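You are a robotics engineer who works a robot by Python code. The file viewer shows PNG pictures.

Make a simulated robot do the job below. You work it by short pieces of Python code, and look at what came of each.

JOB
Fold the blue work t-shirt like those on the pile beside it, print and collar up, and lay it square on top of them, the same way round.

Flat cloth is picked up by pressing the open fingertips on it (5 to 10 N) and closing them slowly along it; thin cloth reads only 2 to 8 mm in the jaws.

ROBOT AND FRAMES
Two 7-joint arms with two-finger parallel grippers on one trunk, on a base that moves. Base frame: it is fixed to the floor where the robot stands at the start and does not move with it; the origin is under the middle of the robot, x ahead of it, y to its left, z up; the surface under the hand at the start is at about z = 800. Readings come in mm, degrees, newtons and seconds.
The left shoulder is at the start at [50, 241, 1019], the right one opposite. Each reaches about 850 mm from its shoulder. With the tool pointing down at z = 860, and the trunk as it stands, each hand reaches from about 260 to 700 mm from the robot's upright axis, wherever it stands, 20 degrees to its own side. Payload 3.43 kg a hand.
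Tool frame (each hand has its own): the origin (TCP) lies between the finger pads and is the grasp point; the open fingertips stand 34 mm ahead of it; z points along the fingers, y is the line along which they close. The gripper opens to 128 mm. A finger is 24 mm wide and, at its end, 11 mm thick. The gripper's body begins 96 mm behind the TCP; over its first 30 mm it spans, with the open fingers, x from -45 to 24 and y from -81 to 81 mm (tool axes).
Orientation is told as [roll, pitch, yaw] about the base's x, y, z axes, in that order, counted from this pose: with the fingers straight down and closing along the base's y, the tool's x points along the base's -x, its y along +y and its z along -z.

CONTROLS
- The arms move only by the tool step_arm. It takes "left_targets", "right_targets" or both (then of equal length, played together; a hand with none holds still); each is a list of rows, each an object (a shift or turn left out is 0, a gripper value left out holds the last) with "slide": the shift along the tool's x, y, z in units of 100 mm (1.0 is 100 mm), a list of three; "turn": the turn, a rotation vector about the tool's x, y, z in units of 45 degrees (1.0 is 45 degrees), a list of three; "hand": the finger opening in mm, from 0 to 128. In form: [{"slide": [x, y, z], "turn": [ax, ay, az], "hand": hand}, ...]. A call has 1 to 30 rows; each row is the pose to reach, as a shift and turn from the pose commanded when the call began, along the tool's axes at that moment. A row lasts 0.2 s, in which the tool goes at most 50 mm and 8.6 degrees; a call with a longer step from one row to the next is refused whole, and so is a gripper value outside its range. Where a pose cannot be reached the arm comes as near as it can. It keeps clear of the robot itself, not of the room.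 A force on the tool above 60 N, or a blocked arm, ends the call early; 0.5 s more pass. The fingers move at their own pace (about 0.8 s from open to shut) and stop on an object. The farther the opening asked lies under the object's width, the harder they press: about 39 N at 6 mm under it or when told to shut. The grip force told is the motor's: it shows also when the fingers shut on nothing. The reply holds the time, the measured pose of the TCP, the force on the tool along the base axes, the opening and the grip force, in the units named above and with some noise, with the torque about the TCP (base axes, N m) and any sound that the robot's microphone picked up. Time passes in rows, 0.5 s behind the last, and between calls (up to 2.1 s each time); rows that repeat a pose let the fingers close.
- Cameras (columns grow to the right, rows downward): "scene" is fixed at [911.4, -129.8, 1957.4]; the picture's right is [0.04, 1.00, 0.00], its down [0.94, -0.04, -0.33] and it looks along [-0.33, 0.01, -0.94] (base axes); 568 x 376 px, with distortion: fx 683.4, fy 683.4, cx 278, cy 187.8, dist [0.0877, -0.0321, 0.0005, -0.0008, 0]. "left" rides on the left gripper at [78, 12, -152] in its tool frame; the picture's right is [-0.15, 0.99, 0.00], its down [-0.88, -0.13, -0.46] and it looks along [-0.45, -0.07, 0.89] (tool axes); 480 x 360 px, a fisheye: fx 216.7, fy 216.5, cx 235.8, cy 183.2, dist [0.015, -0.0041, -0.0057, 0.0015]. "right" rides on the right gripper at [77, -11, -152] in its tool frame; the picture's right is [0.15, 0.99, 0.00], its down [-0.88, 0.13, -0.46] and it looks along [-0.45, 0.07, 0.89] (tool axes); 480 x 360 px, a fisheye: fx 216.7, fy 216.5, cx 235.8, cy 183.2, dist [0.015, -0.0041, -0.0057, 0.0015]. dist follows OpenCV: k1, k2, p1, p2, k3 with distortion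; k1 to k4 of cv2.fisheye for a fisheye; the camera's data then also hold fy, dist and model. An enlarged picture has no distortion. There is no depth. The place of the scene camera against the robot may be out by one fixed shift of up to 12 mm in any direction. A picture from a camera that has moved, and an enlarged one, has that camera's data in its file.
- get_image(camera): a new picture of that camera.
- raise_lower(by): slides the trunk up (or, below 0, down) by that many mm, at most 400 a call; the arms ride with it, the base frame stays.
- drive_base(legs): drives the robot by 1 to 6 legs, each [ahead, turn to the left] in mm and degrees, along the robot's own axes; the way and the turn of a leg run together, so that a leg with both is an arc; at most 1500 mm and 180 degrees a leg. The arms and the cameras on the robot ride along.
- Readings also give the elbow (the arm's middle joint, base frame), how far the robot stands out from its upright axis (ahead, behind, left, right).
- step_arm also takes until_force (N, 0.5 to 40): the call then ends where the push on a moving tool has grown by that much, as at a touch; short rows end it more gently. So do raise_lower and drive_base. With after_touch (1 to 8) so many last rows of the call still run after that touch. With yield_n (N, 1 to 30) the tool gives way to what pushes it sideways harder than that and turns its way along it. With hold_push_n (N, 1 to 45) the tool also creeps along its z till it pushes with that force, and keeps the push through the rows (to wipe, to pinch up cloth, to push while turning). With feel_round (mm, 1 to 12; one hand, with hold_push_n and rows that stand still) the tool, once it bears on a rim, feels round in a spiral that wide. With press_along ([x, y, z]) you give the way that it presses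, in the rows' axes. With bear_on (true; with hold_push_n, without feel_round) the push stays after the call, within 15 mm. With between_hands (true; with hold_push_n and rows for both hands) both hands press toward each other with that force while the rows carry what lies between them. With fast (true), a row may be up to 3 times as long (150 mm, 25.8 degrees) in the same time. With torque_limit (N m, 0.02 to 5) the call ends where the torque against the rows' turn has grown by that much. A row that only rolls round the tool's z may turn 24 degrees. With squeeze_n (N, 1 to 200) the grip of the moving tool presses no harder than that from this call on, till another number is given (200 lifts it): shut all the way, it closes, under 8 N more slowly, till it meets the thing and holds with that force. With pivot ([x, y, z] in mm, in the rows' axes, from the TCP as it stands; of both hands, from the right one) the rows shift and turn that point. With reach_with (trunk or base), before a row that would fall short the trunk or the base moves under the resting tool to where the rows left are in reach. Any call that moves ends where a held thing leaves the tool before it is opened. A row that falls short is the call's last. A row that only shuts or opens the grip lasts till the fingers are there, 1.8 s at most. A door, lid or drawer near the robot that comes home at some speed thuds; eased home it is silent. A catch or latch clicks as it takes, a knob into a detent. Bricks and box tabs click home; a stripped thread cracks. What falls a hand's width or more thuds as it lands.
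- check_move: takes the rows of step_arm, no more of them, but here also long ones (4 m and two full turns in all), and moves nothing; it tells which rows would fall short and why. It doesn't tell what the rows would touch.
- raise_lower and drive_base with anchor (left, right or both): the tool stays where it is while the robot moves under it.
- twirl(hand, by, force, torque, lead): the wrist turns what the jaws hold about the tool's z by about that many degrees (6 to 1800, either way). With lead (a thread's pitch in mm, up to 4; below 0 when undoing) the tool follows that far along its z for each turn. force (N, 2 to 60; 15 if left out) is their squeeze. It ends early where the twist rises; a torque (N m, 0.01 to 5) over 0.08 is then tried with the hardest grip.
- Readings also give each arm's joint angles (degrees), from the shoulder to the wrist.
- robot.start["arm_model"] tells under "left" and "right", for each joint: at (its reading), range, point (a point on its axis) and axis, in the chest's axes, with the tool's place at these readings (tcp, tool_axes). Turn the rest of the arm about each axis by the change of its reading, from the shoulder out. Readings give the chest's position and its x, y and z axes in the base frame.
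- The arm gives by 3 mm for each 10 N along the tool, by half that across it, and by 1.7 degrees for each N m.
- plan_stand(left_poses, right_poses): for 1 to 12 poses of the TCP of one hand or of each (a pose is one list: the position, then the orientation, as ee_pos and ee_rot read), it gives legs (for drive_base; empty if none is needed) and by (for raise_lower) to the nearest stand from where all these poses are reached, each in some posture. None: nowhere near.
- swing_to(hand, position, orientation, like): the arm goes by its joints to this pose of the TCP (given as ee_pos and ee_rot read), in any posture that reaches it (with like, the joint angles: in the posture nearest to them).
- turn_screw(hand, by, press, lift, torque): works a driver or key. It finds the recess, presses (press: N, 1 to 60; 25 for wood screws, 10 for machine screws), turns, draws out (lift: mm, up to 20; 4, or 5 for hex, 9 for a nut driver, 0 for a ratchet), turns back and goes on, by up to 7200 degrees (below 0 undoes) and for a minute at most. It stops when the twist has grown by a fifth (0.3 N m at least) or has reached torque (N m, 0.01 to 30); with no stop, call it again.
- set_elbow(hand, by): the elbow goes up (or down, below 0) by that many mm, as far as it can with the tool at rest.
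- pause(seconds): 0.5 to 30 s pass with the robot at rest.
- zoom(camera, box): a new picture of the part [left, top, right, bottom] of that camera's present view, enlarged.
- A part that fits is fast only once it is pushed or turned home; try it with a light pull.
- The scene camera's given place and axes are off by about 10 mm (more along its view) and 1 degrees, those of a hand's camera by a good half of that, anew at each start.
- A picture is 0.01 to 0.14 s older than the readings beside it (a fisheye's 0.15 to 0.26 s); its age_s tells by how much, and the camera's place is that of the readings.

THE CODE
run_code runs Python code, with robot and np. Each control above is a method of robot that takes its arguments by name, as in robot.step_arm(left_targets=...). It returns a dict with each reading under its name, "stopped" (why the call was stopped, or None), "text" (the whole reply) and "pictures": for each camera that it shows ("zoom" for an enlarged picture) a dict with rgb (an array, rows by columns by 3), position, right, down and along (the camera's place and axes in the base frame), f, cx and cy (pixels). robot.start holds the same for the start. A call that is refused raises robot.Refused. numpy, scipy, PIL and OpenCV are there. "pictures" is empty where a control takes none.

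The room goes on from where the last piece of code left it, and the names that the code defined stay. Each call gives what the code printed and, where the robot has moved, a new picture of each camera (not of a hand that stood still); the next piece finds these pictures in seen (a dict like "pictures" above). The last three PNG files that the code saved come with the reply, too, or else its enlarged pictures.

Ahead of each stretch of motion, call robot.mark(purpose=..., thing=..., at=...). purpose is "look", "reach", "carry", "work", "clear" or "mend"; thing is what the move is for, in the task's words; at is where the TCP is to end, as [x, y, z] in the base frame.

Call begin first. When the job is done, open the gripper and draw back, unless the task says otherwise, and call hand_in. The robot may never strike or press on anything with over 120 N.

Request:
begin()

```text
The code runs in /workdir/runs/start0.
time: 0.0
left_ee_pos: [436.0, 60.9, 1038.6]
left_ee_rot: [-0.1, 0.0, -0.1]
left_wrist_force: [0.0, 0.0, 0.0]
left_ft_torque: [0.0, 0.0, 0.0]
left_grip_width: 128.1
left_finger_force: 0.0
left_joint angles: [132.7, 16.4, -103.7, 78.8, -50.0, 97.8, -119.9]
left_elbow: [276.0, 310.0, 1221.0]
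right_ee_pos: [378.1, -295.3, 1060.2]
right_ee_rot: [0.2, -0.1, 0.1]
right_wrist_force: [0.0, 0.0, 0.0]
right_ft_torque: [0.0, 0.0, 0.0]
right_grip_width: 128.1
right_finger_force: 0.0
right_joint angles: [-16.4, 134.7, 42.5, 97.3, -44.5, 99.3, -145.3]
right_elbow: [129.0, -452.0, 1233.0]
trunk travel left (down, up): [-190.0, 211.0]
robot x, y, heading: [-2.4, 4.5, -0.0]
stands out: [480.0, 280.0, 380.0, 530.0]
chest position: [0.0, 0.0, 1018.6]
chest axes: [[1.0, 0.0, 0.0], [0.0, 1.0, 0.0], [0.0, 0.0, 1.0]]
at 0 s; pictures: scene, right, left
```

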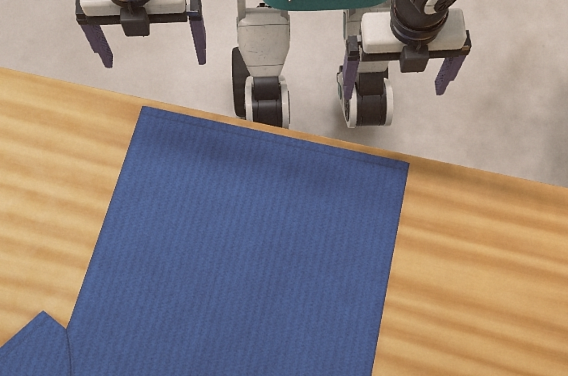

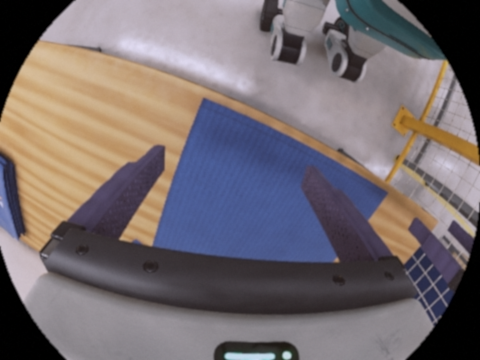

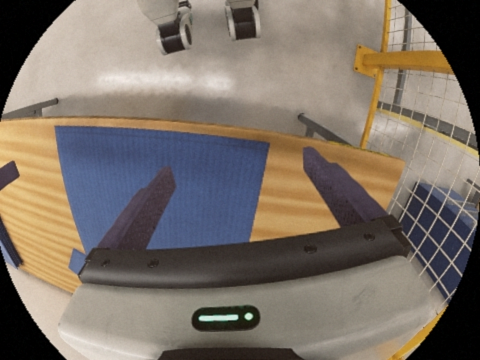

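```python
import numpy as np, cv2
from PIL import Image
print(robot.start.keys())
for k,v in robot.start['pictures'].items():
    print(k,{a:b for a,b in v.items() if a!='rgb'})
    Image.fromarray(v['rgb']).resize((v['rgb'].shape[1]*3,v['rgb'].shape[0]*3),Image.BICUBIC).save(f'{k}0.png')
print(robot.start['arm_model'])
print(robot.start['text'])
```

```text
dict_keys(['stopped', 'text', 'time', 'left_ee_pos', 'left_ee_rot', 'left_wrist_force', 'left_ft_torque', 'left_grip_width', 'left_finger_force', 'left_joint angles', 'left_elbow', 'right_ee_pos', 'right_ee_rot', 'right_wrist_force', 'right_ft_torque', 'right_grip_width', 'right_finger_force', 'right_joint angles', 'right_elbow', 'trunk travel left (down, up)', 'robot x, y, heading', 'stands out', 'chest position', 'chest axes', 'pictures', 'arm_model'])
scene {'position': array([ 911.4, -129.8, 1957.4]), 'right': array([0.0376, 0.9993, 0.    ]), 'down': array([ 0.9421, -0.0354, -0.3334]), 'along': array([-0.3332,  0.0125, -0.9428]), 'f': 683.4, 'cx': 278.0, 'cy': 187.8, 'fy': 683.4, 'dist': array([ 0.0877, -0.0321,  0.0005, -0.0008,  0.    ]), 'model': 'radial', 'age_s': 0.083}
right {'position': array([ 300.3, -307.3, 1212.4]), 'right': array([-0.1478,  0.989 ,  0.0017]), 'down': array([0.8797, 0.1306, 0.4574]), 'along': array([ 0.4521,  0.0691, -0.8893]), 'f': 216.7, 'cx': 235.8, 'cy': 183.2, 'fy': 216.5, 'dist': array([ 0.015 , -0.0041, -0.0057,  0.0015]), 'model': 'fisheye', 'age_s': 0.186}
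left {'position': array([ 358.1,   72.7, 1190.8]), 'right': array([ 0.1474,  0.9891, -0.0031]), 'down': array([ 0.8801, -0.1296,  0.4568]), 'along': array([ 0.4514, -0.07  , -0.8895]), 'f': 216.7, 'cx': 235.8, 'cy': 183.2, 'fy': 216.5, 'dist': array([ 0.015 , -0.0041, -0.0057,  0.0015]), 'model': 'fisheye', 'age_s': 0.169}
{'left': {'at': [132.73, 16.41, -103.75, 78.83, -49.99, 97.77, -119.86], 'range': [[-66.0, 170.0], [-23.0, 147.0], [-147.0, 147.0], [2.0, 144.0], [-164.0, 164.0], [-115.0, 115.0], [-172.0, 172.0]], 'point': [[50.0, 176.7, 0.0], [50.0, 241.1, 0.0], [115.5, 267.4, 60.5], [275.7, 310.1, 202.0], [335.4, 236.7, 227.9], [435.9, 61.4, 256.0], [435.9, 61.3, 201.0]], 'axis': [[0.0, -1.0, 0.0], [-0.6785, 0.0, 0.7346], [-0.7047, -0.2824, -0.6509], [0.6098, 0.228, -0.7591], [-0.4925, 0.8594, -0.1375], [0.8677, 0.4971, -0.0007], [-0.0005, 0.0023, 1.0]], 'slides': [False, False, False, False, False, False, False], 'tcp': [436.0, 60.9, 20.0], 'tool_axes': [[-1.0, 0.001, -0.0005], [0.001, 1.0, -0.0023], [0.0005, -0.0023, -1.0]]}, 'right': {'at': [-16.41, 134.74, 42.5, 97.31, -44.53, 99.29, -145.32], 'range': [[-66.0, 170.0], [-23.0, 147.0], [-147.0, 147.0], [2.0, 144.0], [-164.0, 164.0], [-115.0, 115.0], [-172.0, 172.0]], 'point': [[50.0, -176.8, 0.0], [50.0, -241.2, 0.0], [68.5, -307.2, 62.8], [128.5, -451.8, 214.4], [212.4, -410.7, 244.2], [377.8, -296.1, 277.6], [377.9, -295.9, 222.6]], 'axis': [[0.0, -1.0, 0.0], [-0.9593, 0.0, 0.2826], [0.1989, -0.7103, 0.6753], [-0.5001, 0.519, 0.6932], [0.8107, 0.562, 0.164], [-0.57, 0.8216, 0.0019], [0.0011, 0.0031, -1.0]], 'slides': [False, False, False, False, False, False, False], 'tcp': [378.1, -295.4, 41.6], 'tool_axes': [[-1.0, -0.0012, -0.0011], [-0.0012, 1.0, 0.0031], [0.0011, 0.0031, -1.0]]}}
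time: 0.0
left_ee_pos: [436.0, 60.9, 1038.6]
left_ee_rot: [-0.1, 0.0, -0.1]
left_wrist_force: [0.0, 0.0, 0.0]
left_ft_torque: [0.0, 0.0, 0.0]
left_grip_width: 128.1
left_finger_force: 0.0
left_joint angles: [132.7, 16.4, -103.7, 78.8, -50.0, 97.8, -119.9]
left_elbow: [276.0, 310.0, 1221.0]
right_ee_pos: [378.1, -295.3, 1060.2]
right_ee_rot: [0.2, -0.1, 0.1]
right_wrist_force: [0.0, 0.0, 0.0]
right_ft_torque: [0.0, 0.0, 0.0]
right_grip_width: 128.1
right_finger_force: 0.0
right_joint angles: [-16.4, 134.7, 42.5, 97.3, -44.5, 99.3, -145.3]
right_elbow: [129.0, -452.0, 1233.0]
trunk travel left (down, up): [-190.0, 211.0]
robot x, y, heading: [-2.4, 4.5, -0.0]
stands out: [480.0, 280.0, 380.0, 530.0]
chest position: [0.0, 0.0, 1018.6]
chest axes: [[1.0, 0.0, 0.0], [0.0, 1.0, 0.0], [0.0, 0.0, 1.0]]
at 0 s; pictures: scene0.png, right0.png, left0.png
```

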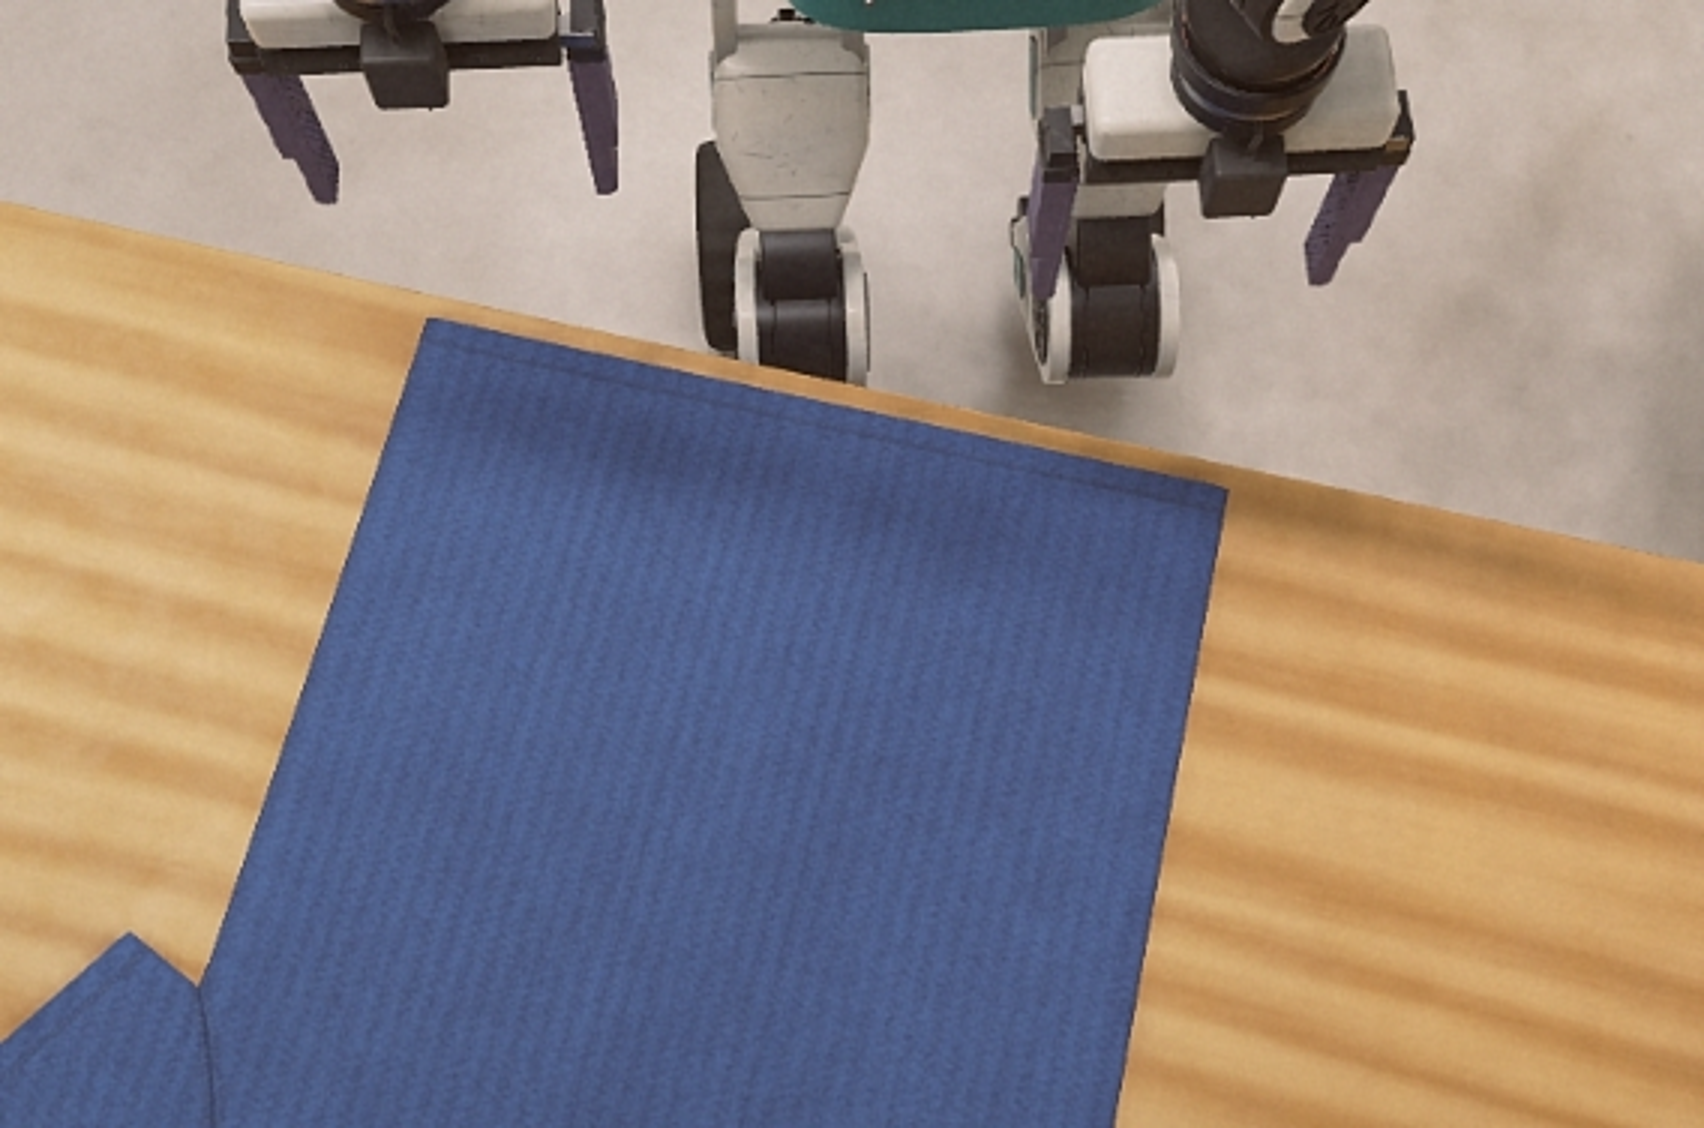

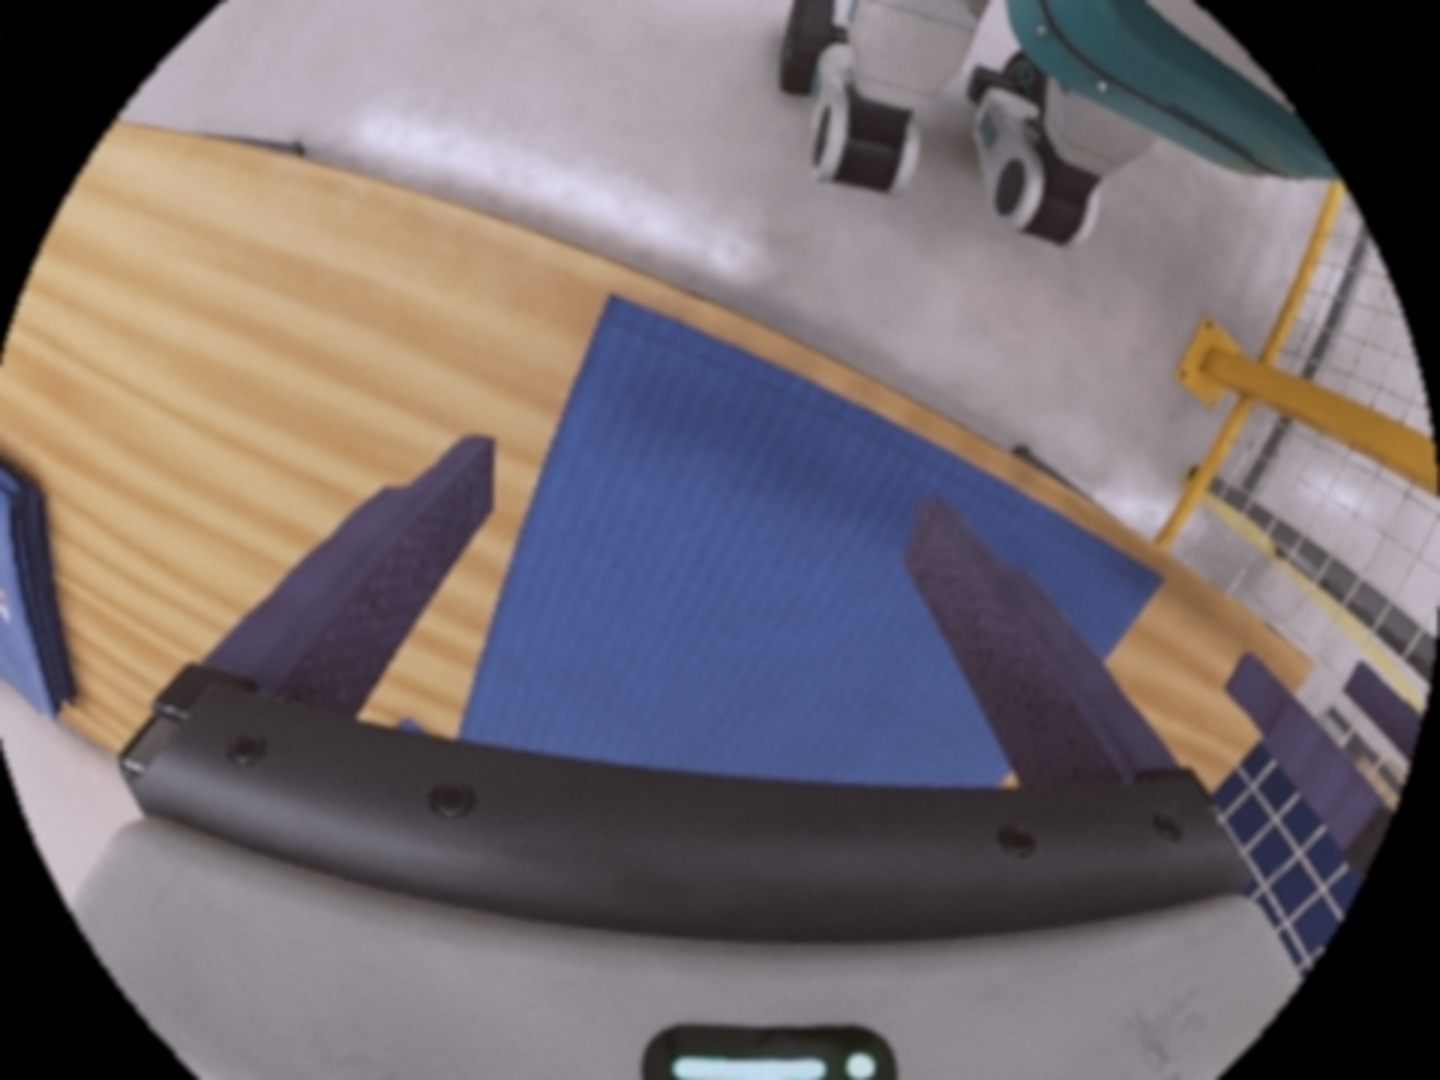

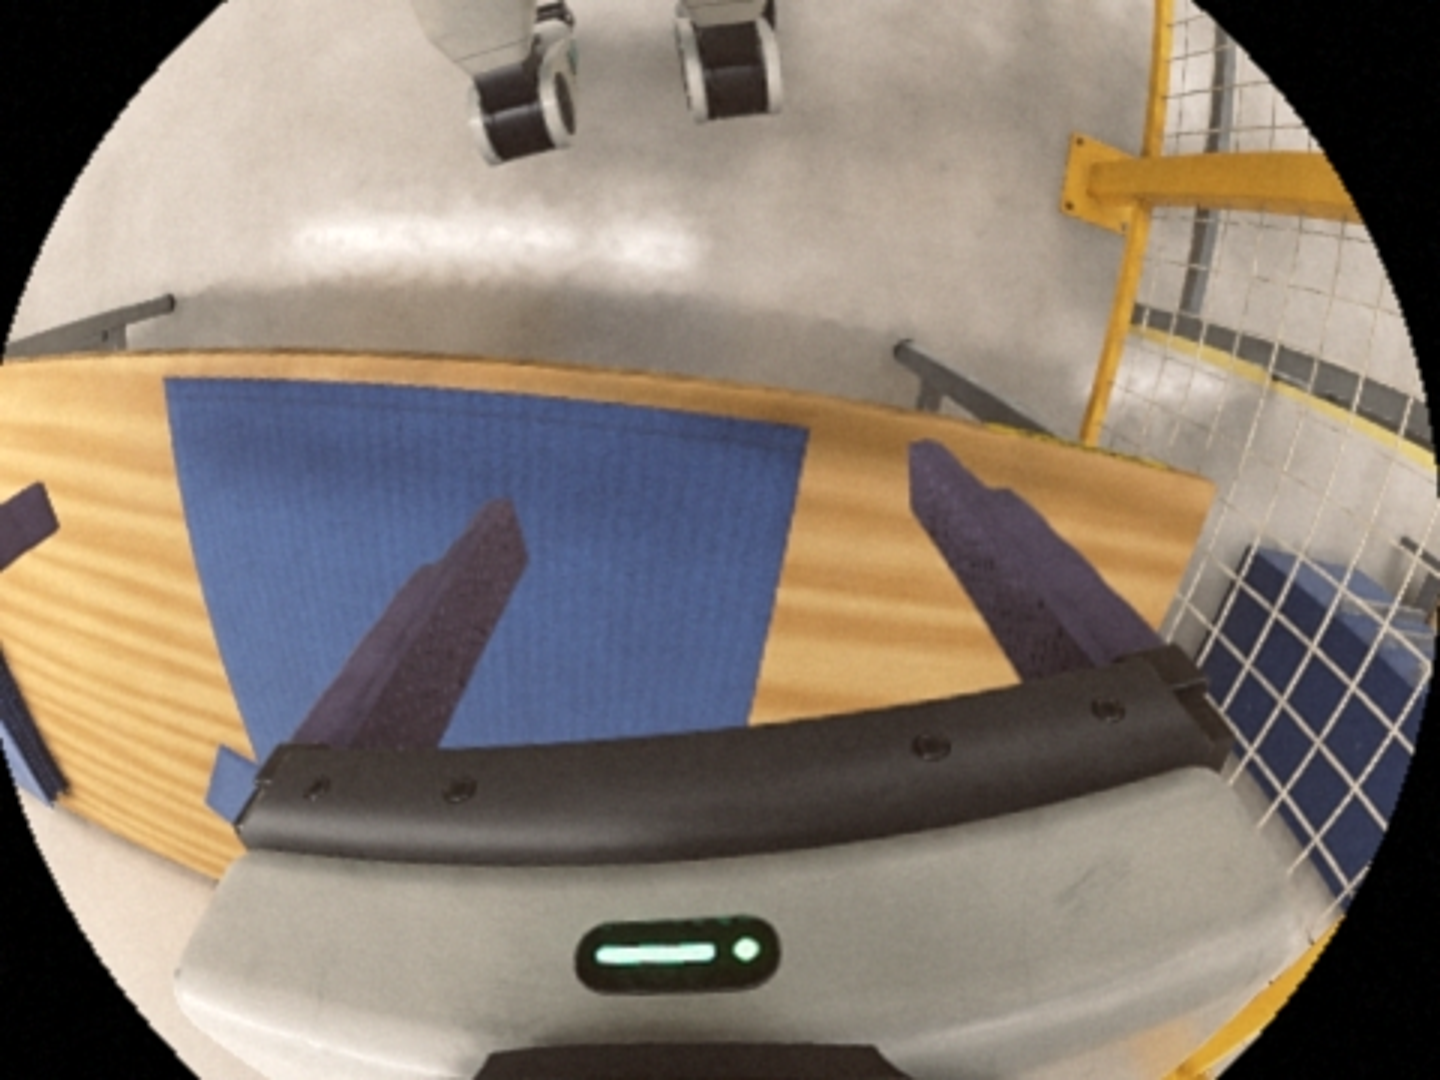

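```python
from scipy.spatial.transform import Rotation as Rot
def proj(c,P):
    P=np.asarray(P,float); d=P-c['position']
    x=d@c['right']; y=d@c['down']; z=d@c['along']
    m=c.get('model'); fx=c['f']; fy=c.get('fy',fx)
    if m=='fisheye':
        r=np.hypot(x,y)+1e-9; th=np.arctan2(r,z); k=c['dist']
        td=th*(1+k[0]*th**2+k[1]*th**4+k[2]*th**6+k[3]*th**8)
        u=c['cx']+fx*td*x/r; v=c['cy']+fy*td*y/r
        u=np.where(th>1.35,-100,u)
    else:
        a=x/z;b=y/z
        if m=='radial':
            k1,k2,p1,p2,k3=c['dist']; r2=a*a+b*b; s=1+k1*r2+k2*r2**2+k3*r2**3
            a,b=a*s+2*p1*a*b+p2*(r2+2*a*a), b*s+p1*(r2+2*b*b)+2*p2*a*b
            a=np.where(r2>1,100,a)
        u=c['cx']+fx*a; v=c['cy']+fy*b
        u=np.where(z<=0,-100,u)
    return np.stack([u,v],-1)
def ray(c,uv):
    uv=np.asarray(uv,float).reshape(-1,1,2)
    K=np.array([[c['f'],0,c['cx']],[0,c.get('fy',c['f']),c['cy']],[0,0,1]])
    m=c.get('model')
    if m=='fisheye':
        a=(uv[:,0,0]-c['cx'])/c['f']; b=(uv[:,0,1]-c['cy'])/c['fy']; td=np.hypot(a,b)+1e-12; th=td.copy(); k=c['dist']
        for i in range(30): th=td/(1+k[0]*th**2+k[1]*th**4+k[2]*th**6+k[3]*th**8)
        v=np.stack([np.sin(th)*a/td,np.sin(th)*b/td,np.cos(th)],-1)
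    else:
        n=cv2.undistortPoints(uv,K,np.array(c['dist']) if m=='radial' else None)[:,0]
        v=np.c_[n,np.ones(len(n))]
    return v@np.array([c['right'],c['down'],c['along']])
def hit(c,uv,z=800):
    r=ray(c,uv); t=(z-c['position'][2])/r[:,2]
    return c['position']+r*t[:,None]
def topmap(c,x0,x1,y0,y1,z=800,s=1.0,grid=100,O=np.zeros(2),ang=0):
    # picture: up=+x, left=+y (as the robot sees it)
    xs=np.arange(x1,x0,-1/s); ys=np.arange(y1,y0,-1/s)
    X,Y=np.meshgrid(xs,ys,indexing='ij')
    ca,sa=np.cos(np.radians(ang)),np.sin(np.radians(ang))
    P=np.stack([O[0]+ca*X-sa*Y,O[1]+sa*X+ca*Y,np.full_like(X,z)],-1)
    uv=proj(c,P).astype(np.float32)
    im=cv2.remap(np.ascontiguousarray(c['rgb']),uv[...,0],uv[...,1],cv2.INTER_CUBIC)
    if grid:
        ov=im.copy()
        for x in np.arange(np.ceil(x0/grid)*grid,x1,grid):
            r=int(round((x1-x)*s)); cv2.line(ov,(0,r),(im.shape[1],r),(255,255,255),1)
        for y in np.arange(np.ceil(y0/grid)*grid,y1,grid):
            r=int(round((y1-y)*s)); cv2.line(ov,(r,0),(r,im.shape[0]),(255,255,255),1)
        im=cv2.addWeighted(im,0.7,ov,0.3,0)
        for x in np.arange(np.ceil(x0/grid)*grid,x1,grid):
            r=int(round((x1-x)*s)); cv2.putText(im,str(int(x)),(2,r-2),0,0.45,(255,0,0),1)
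        for y in np.arange(np.ceil(y0/grid)*grid,y1,grid):
            r=int(round((y1-y)*s)); cv2.putText(im,str(int(y)),(r+2,12),0,0.45,(255,0,0),1)
    return im
def save(im,n): Image.fromarray(im).save(n)
S0=robot.start['pictures']
for k in S0: save(topmap(S0[k],0,1300,-1400,700,s=0.7),f'top_{k}.png')
print(hit(S0['scene'],np.array([[428,318],[1228,490],[202,988],[129,932],[1114,1127],[0,202],[1703,562]])/3-1/3))
print(hit(S0['right'],np.array([[611,293],[1163,578],[408,718]])/3-1/3))
print(hit(S0['left'],np.array([[165,379],[809,429],[221,744],[1215,485]])/3-1/3))
```

```text
[[ 330.28800063 -361.37474888  800.        ]
 [ 463.57863004  124.88467741  800.        ]
 [ 736.93639913 -472.74119981  800.        ]
 [ 704.27197021 -514.96303945  800.        ]
 [ 831.15190935   24.58097358  800.        ]
 [ 241.29730551 -629.19197098  800.        ]
 [ 520.03538149  398.37792115  800.        ]]
[[ 340.40487027 -361.86461432  800.        ]
 [ 478.17073861  122.52233853  800.        ]
 [ 721.47878191 -522.3843852   800.        ]]
[[ 346.88941818 -352.87102312  800.        ]
 [ 480.76356917  116.98529273  800.        ]
 [ 712.0986333  -513.36385904  800.        ]
 [ 557.11265737  450.13093395  800.        ]]
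at 0 s; pictures: top_scene.png, top_right.png, top_left.png
```

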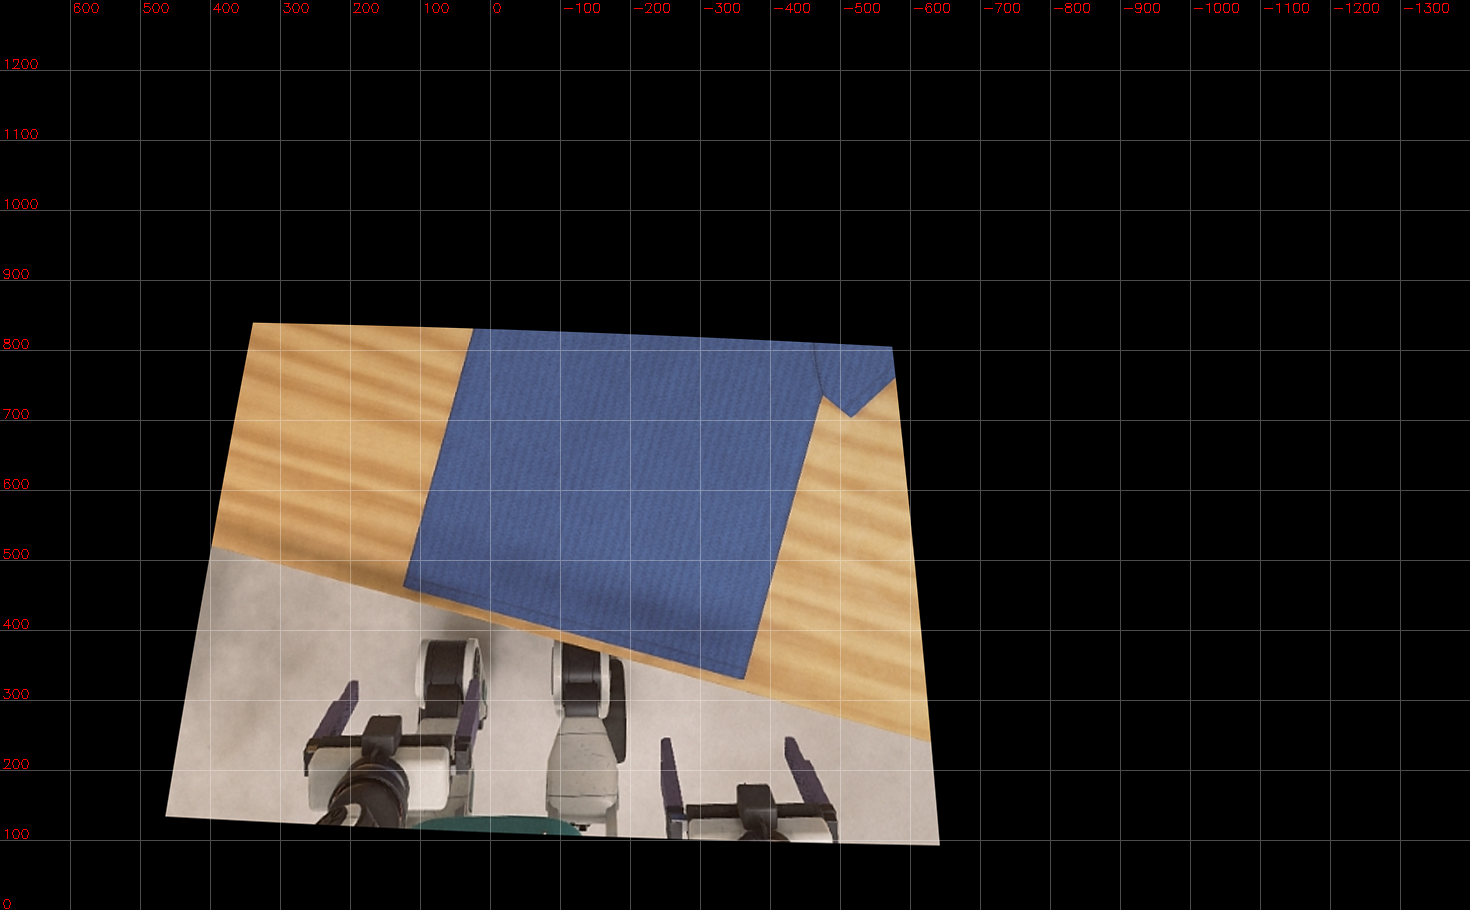

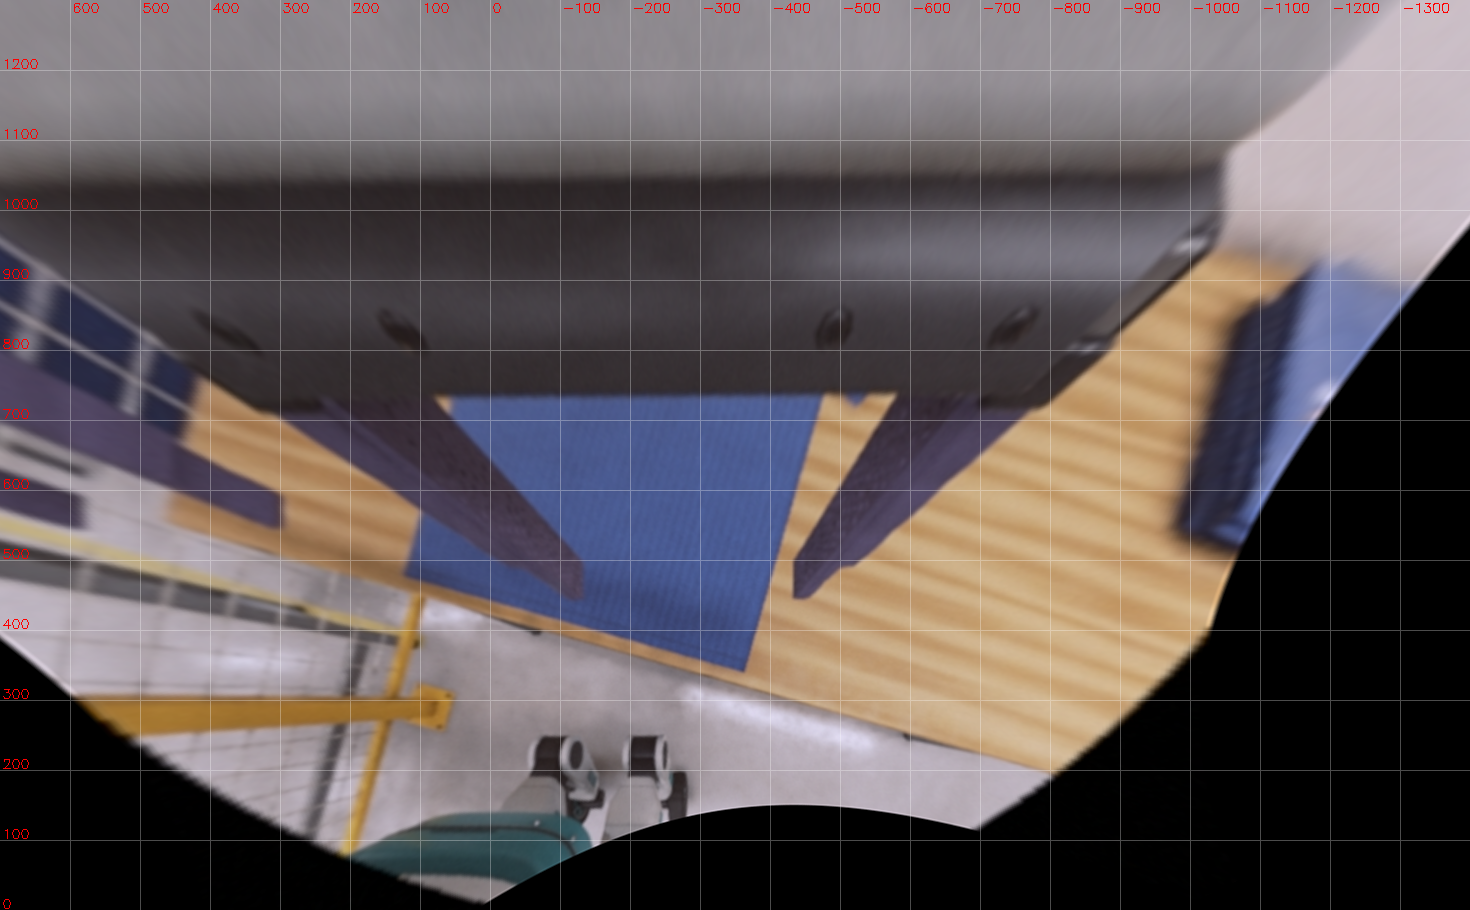

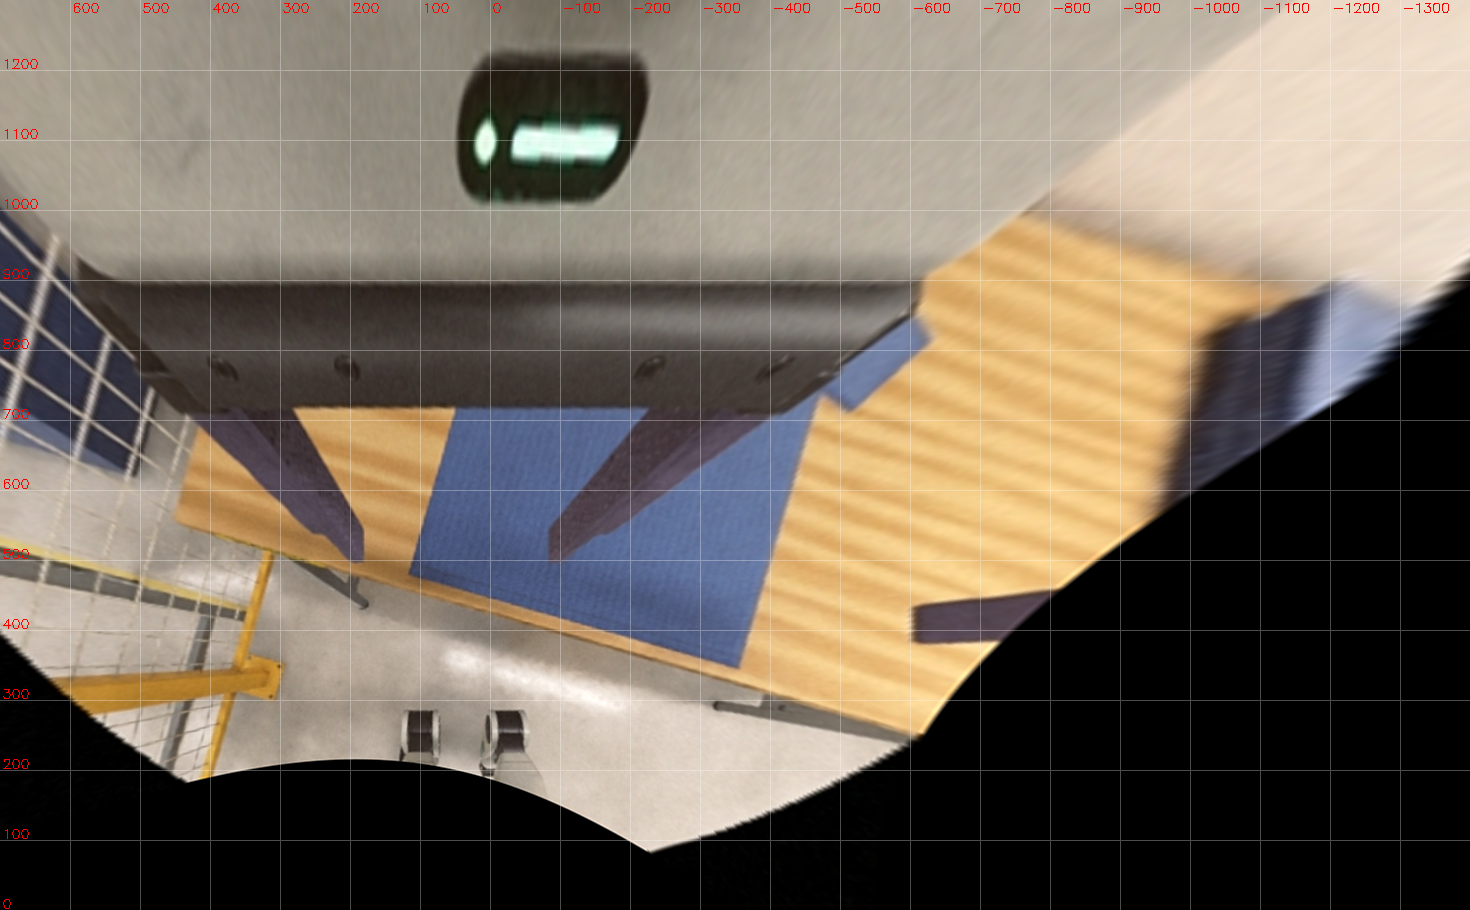

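```python
ANG=-15.3
def uvw(P):
    P=np.atleast_2d(P); a=np.radians(ANG); return np.c_[P[:,0]*np.cos(a)+P[:,1]*np.sin(a),-P[:,0]*np.sin(a)+P[:,1]*np.cos(a),P[:,2]]
def xyz(U):
    U=np.asarray(U,float); a=np.radians(ANG); return np.stack([U[...,0]*np.cos(a)-U[...,1]*np.sin(a),U[...,0]*np.sin(a)+U[...,1]*np.cos(a),U[...,2]],-1)
np.set_printoptions(precision=1,suppress=True,linewidth=160)
print('feet',uvw(hit(S0['left'],np.array([[170,300],[900,347]])/3,20)))
print('feet R',uvw(hit(S0['right'],np.array([[300,150],[1020,452]])/3,20)))
print('wheels',hit(S0['left'],np.array([[530,150],[740,115]])/3,50),hit(S0['scene'],np.array([[1110,378]])/3,50))
print('post',uvw(hit(S0['left'],np.array([[1100,180],[1090,440]])/3,10)))
print('chest',hit(S0['scene'],np.array([[950,30]])/3,900),hit(S0['scene'],np.array([[950,30]])/3,700))
r=robot.zoom(camera='right',box=[0,120,90,270]); save(r['pictures']['zoom']['rgb'],'z1.png'); print(r['text'])
r=robot.zoom(camera='left',box=[0,190,120,310]); save(r['pictures']['zoom']['rgb'],'z2.png')
r=robot.zoom(camera='right',box=[240,0,460,110]); save(r['pictures']['zoom']['rgb'],'z3.png')
```

```text
feet [[  447.3 -1028.6    20. ]
 [  465.    534.1    20. ]]
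feet R [[  447.4 -1051.2    20. ]
 [  461.2   533.9    20. ]]
wheels [[ 140.5 -202.1   50. ]
 [ 146.6  155.    50. ]] [[ 47.9 183.6  50. ]]
post [[  44.   887.3   10. ]
 [ 572.5 1005.1   10. ]]
chest [[201.7 -33.6 900. ]] [[ 67.5 -15.4 700. ]]
0.52 times; it has an f, cx and cy of its own
at 0 s; pictures: z1.png, z2.png, z3.png
```

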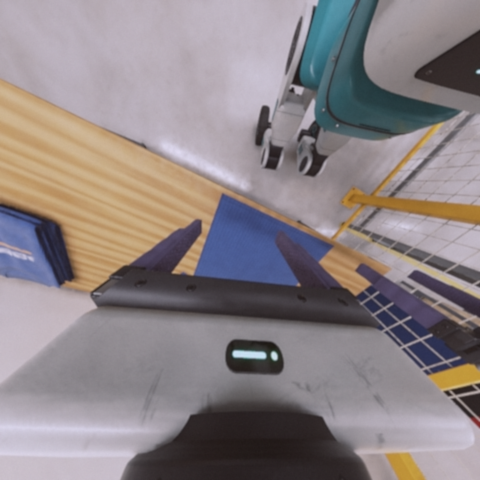

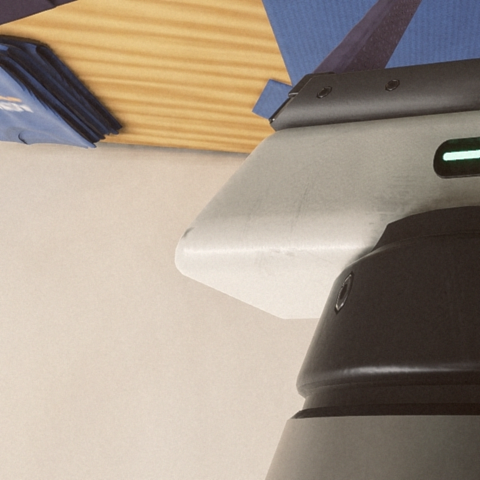

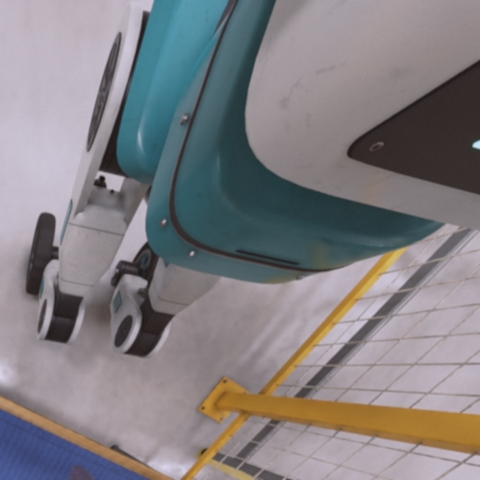

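```python
Z={}
def zoom(cam,box,name=None):
    r=robot.zoom(camera=cam,box=[int(b) for b in box]); c=r['pictures']['zoom']; print(r['text'],{a:b for a,b in c.items() if a!='rgb'},c['rgb'].shape)
    if name: Z[name]=c; save(c['rgb'],name+'.png')
    return c
c=zoom('right',[0,160,40,230],'z1')
c2=zoom('left',[0,215,50,275],'z2')
save(topmap(c,300,1300,-1400,-400,s=1,ang=ANG,z=850),'t1.png')
```

```text
3.21 times; it has an f, cx and cy of its own {'position': array([ 300.3, -307.3, 1212.4]), 'right': array([-0.1,  1. ,  0. ]), 'down': array([0.9, 0.1, 0.5]), 'along': array([ 0.5,  0.1, -0.9]), 'f': 695.9, 'cx': 1353.2, 'cy': 170.2, 'age_s': 0.186} (480, 480, 3)
1.14 times; it has an f, cx and cy of its own {'position': array([ 358.1,   72.7, 1190.8]), 'right': array([ 0.1,  1. , -0. ]), 'down': array([ 0.9, -0.1,  0.5]), 'along': array([ 0.5, -0.1, -0.9]), 'f': 246.5, 'cx': 528.6, 'cy': -48.9, 'age_s': 0.169} (480, 480, 3)
at 0 s; pictures: z1.png, z2.png, t1.png
```

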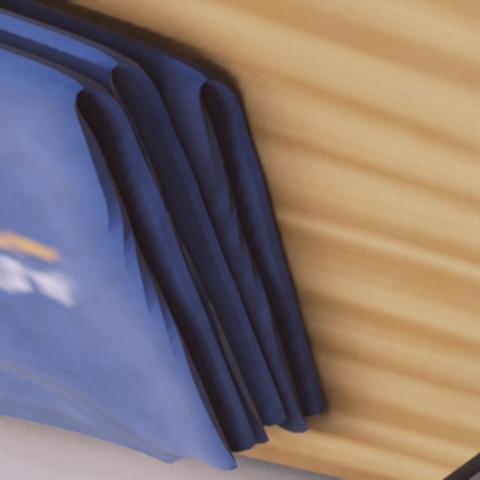

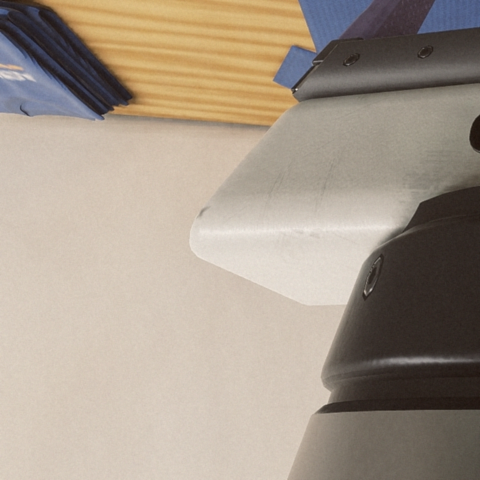

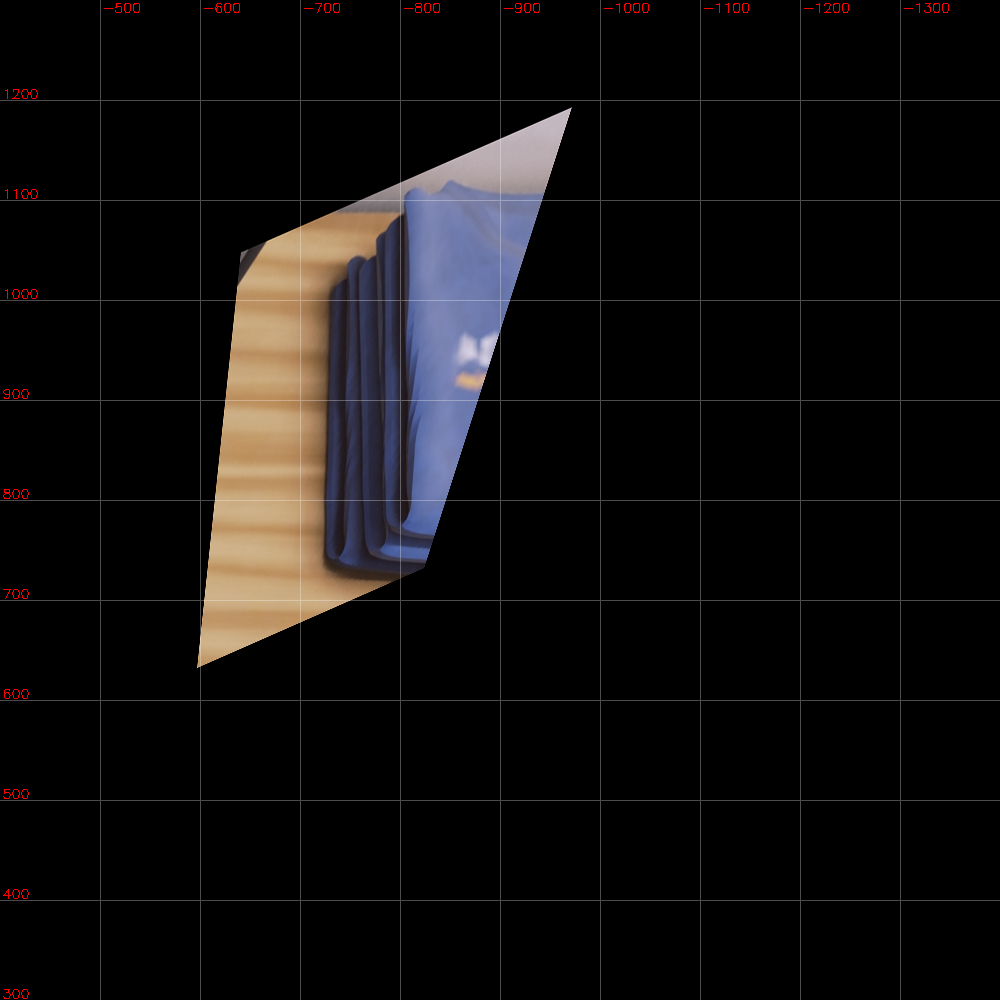

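```python
c=zoom('right',[0,110,30,270],'z1')
c2=zoom('left',[0,190,30,300],'z2')
save(np.hstack([topmap(c,600,1300,-1300,-600,s=1.2,ang=ANG,z=850),topmap(c2,600,1300,-1300,-600,s=1.2,ang=ANG,z=850)]),'t1.png')
```

```text
0.52 times; it has an f, cx and cy of its own {'position': array([ 300.3, -307.3, 1212.4]), 'right': array([-0.1,  1. ,  0. ]), 'down': array([0.9, 0.1, 0.5]), 'along': array([ 0.5,  0.1, -0.9]), 'f': 111.9, 'cx': 239.8, 'cy': 239.8, 'age_s': 0.186} (480, 480, 3)
1.06 times; it has an f, cx and cy of its own {'position': array([ 358.1,   72.7, 1190.8]), 'right': array([ 0.1,  1. , -0. ]), 'down': array([ 0.9, -0.1,  0.5]), 'along': array([ 0.5, -0.1, -0.9]), 'f': 228.7, 'cx': 490.3, 'cy': -10.6, 'age_s': 0.169} (480, 480, 3)
at 0 s; pictures: z1.png, z2.png, t1.png
```

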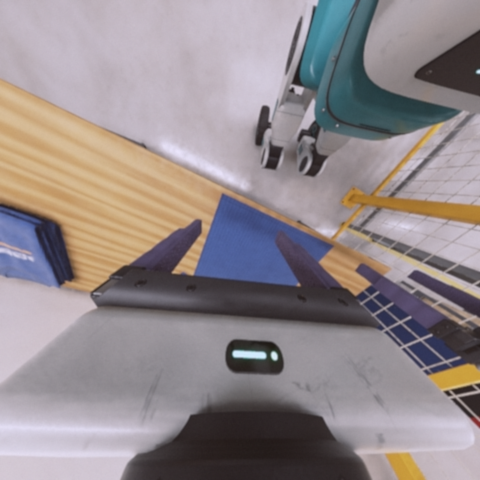

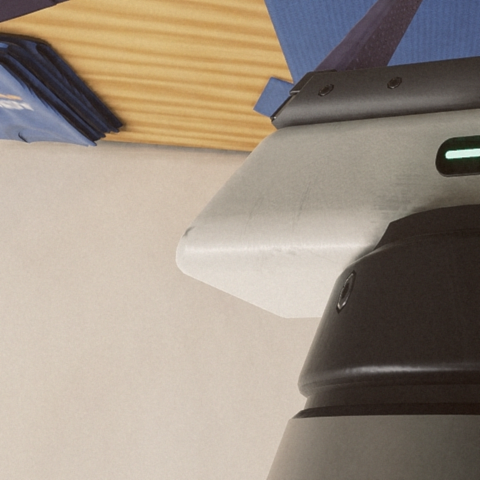

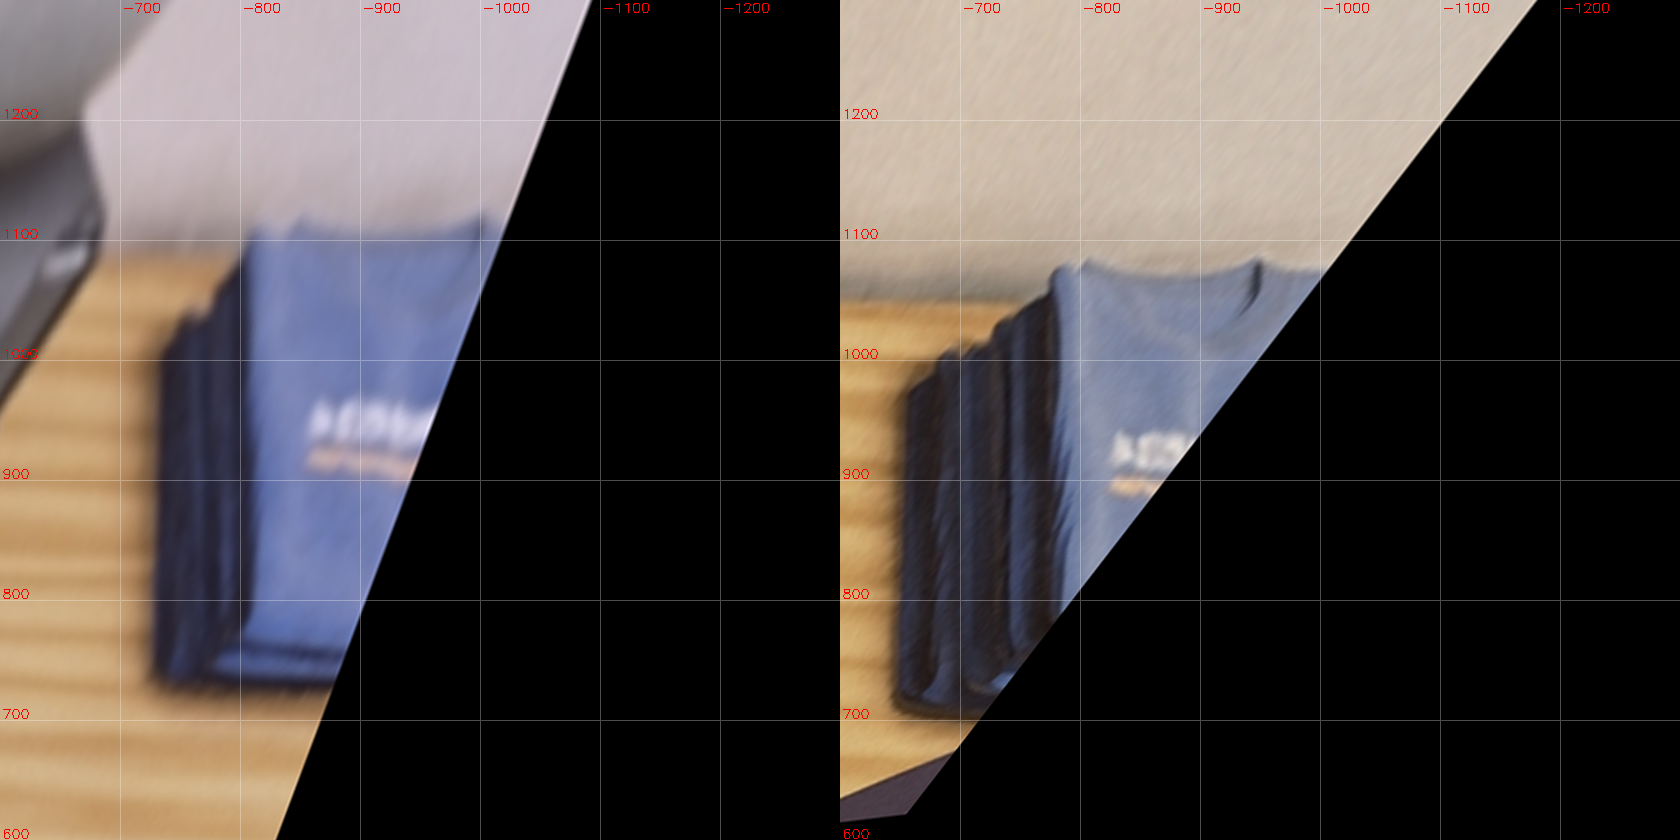

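```python
a=zoom('left',[0,0,480,360],'wl'); b=zoom('right',[0,0,480,360],'wr')
sc=zoom('scene',[220,0,420,140],'ws')
for n in ['wl','wr','ws']:
    save(cv2.resize(Z[n]['rgb'],None,fx=2.5,fy=2.5,interpolation=cv2.INTER_CUBIC),n+'.png')
```

```text
0.52 times; it has an f, cx and cy of its own {'position': array([ 358.1,   72.7, 1190.8]), 'right': array([ 0.1,  1. , -0. ]), 'down': array([ 0.9, -0.1,  0.5]), 'along': array([ 0.5, -0.1, -0.9]), 'f': 111.9, 'cx': 239.8, 'cy': 239.8, 'age_s': 0.169} (480, 480, 3)
0.52 times; it has an f, cx and cy of its own {'position': array([ 300.3, -307.3, 1212.4]), 'right': array([-0.1,  1. ,  0. ]), 'down': array([0.9, 0.1, 0.5]), 'along': array([ 0.5,  0.1, -0.9]), 'f': 111.9, 'cx': 239.8, 'cy': 239.8, 'age_s': 0.186} (480, 480, 3)
2.71 times; it has an f, cx and cy of its own {'position': array([ 911.4, -129.8, 1957.4]), 'right': array([0., 1., 0.]), 'down': array([ 0.9, -0. , -0.3]), 'along': array([-0.3,  0. , -0.9]), 'f': 1850.8, 'cx': 170.7, 'cy': 505.4, 'age_s': 0.083} (377, 568, 3)
at 0 s; pictures: wl.png, wr.png, ws.png
```

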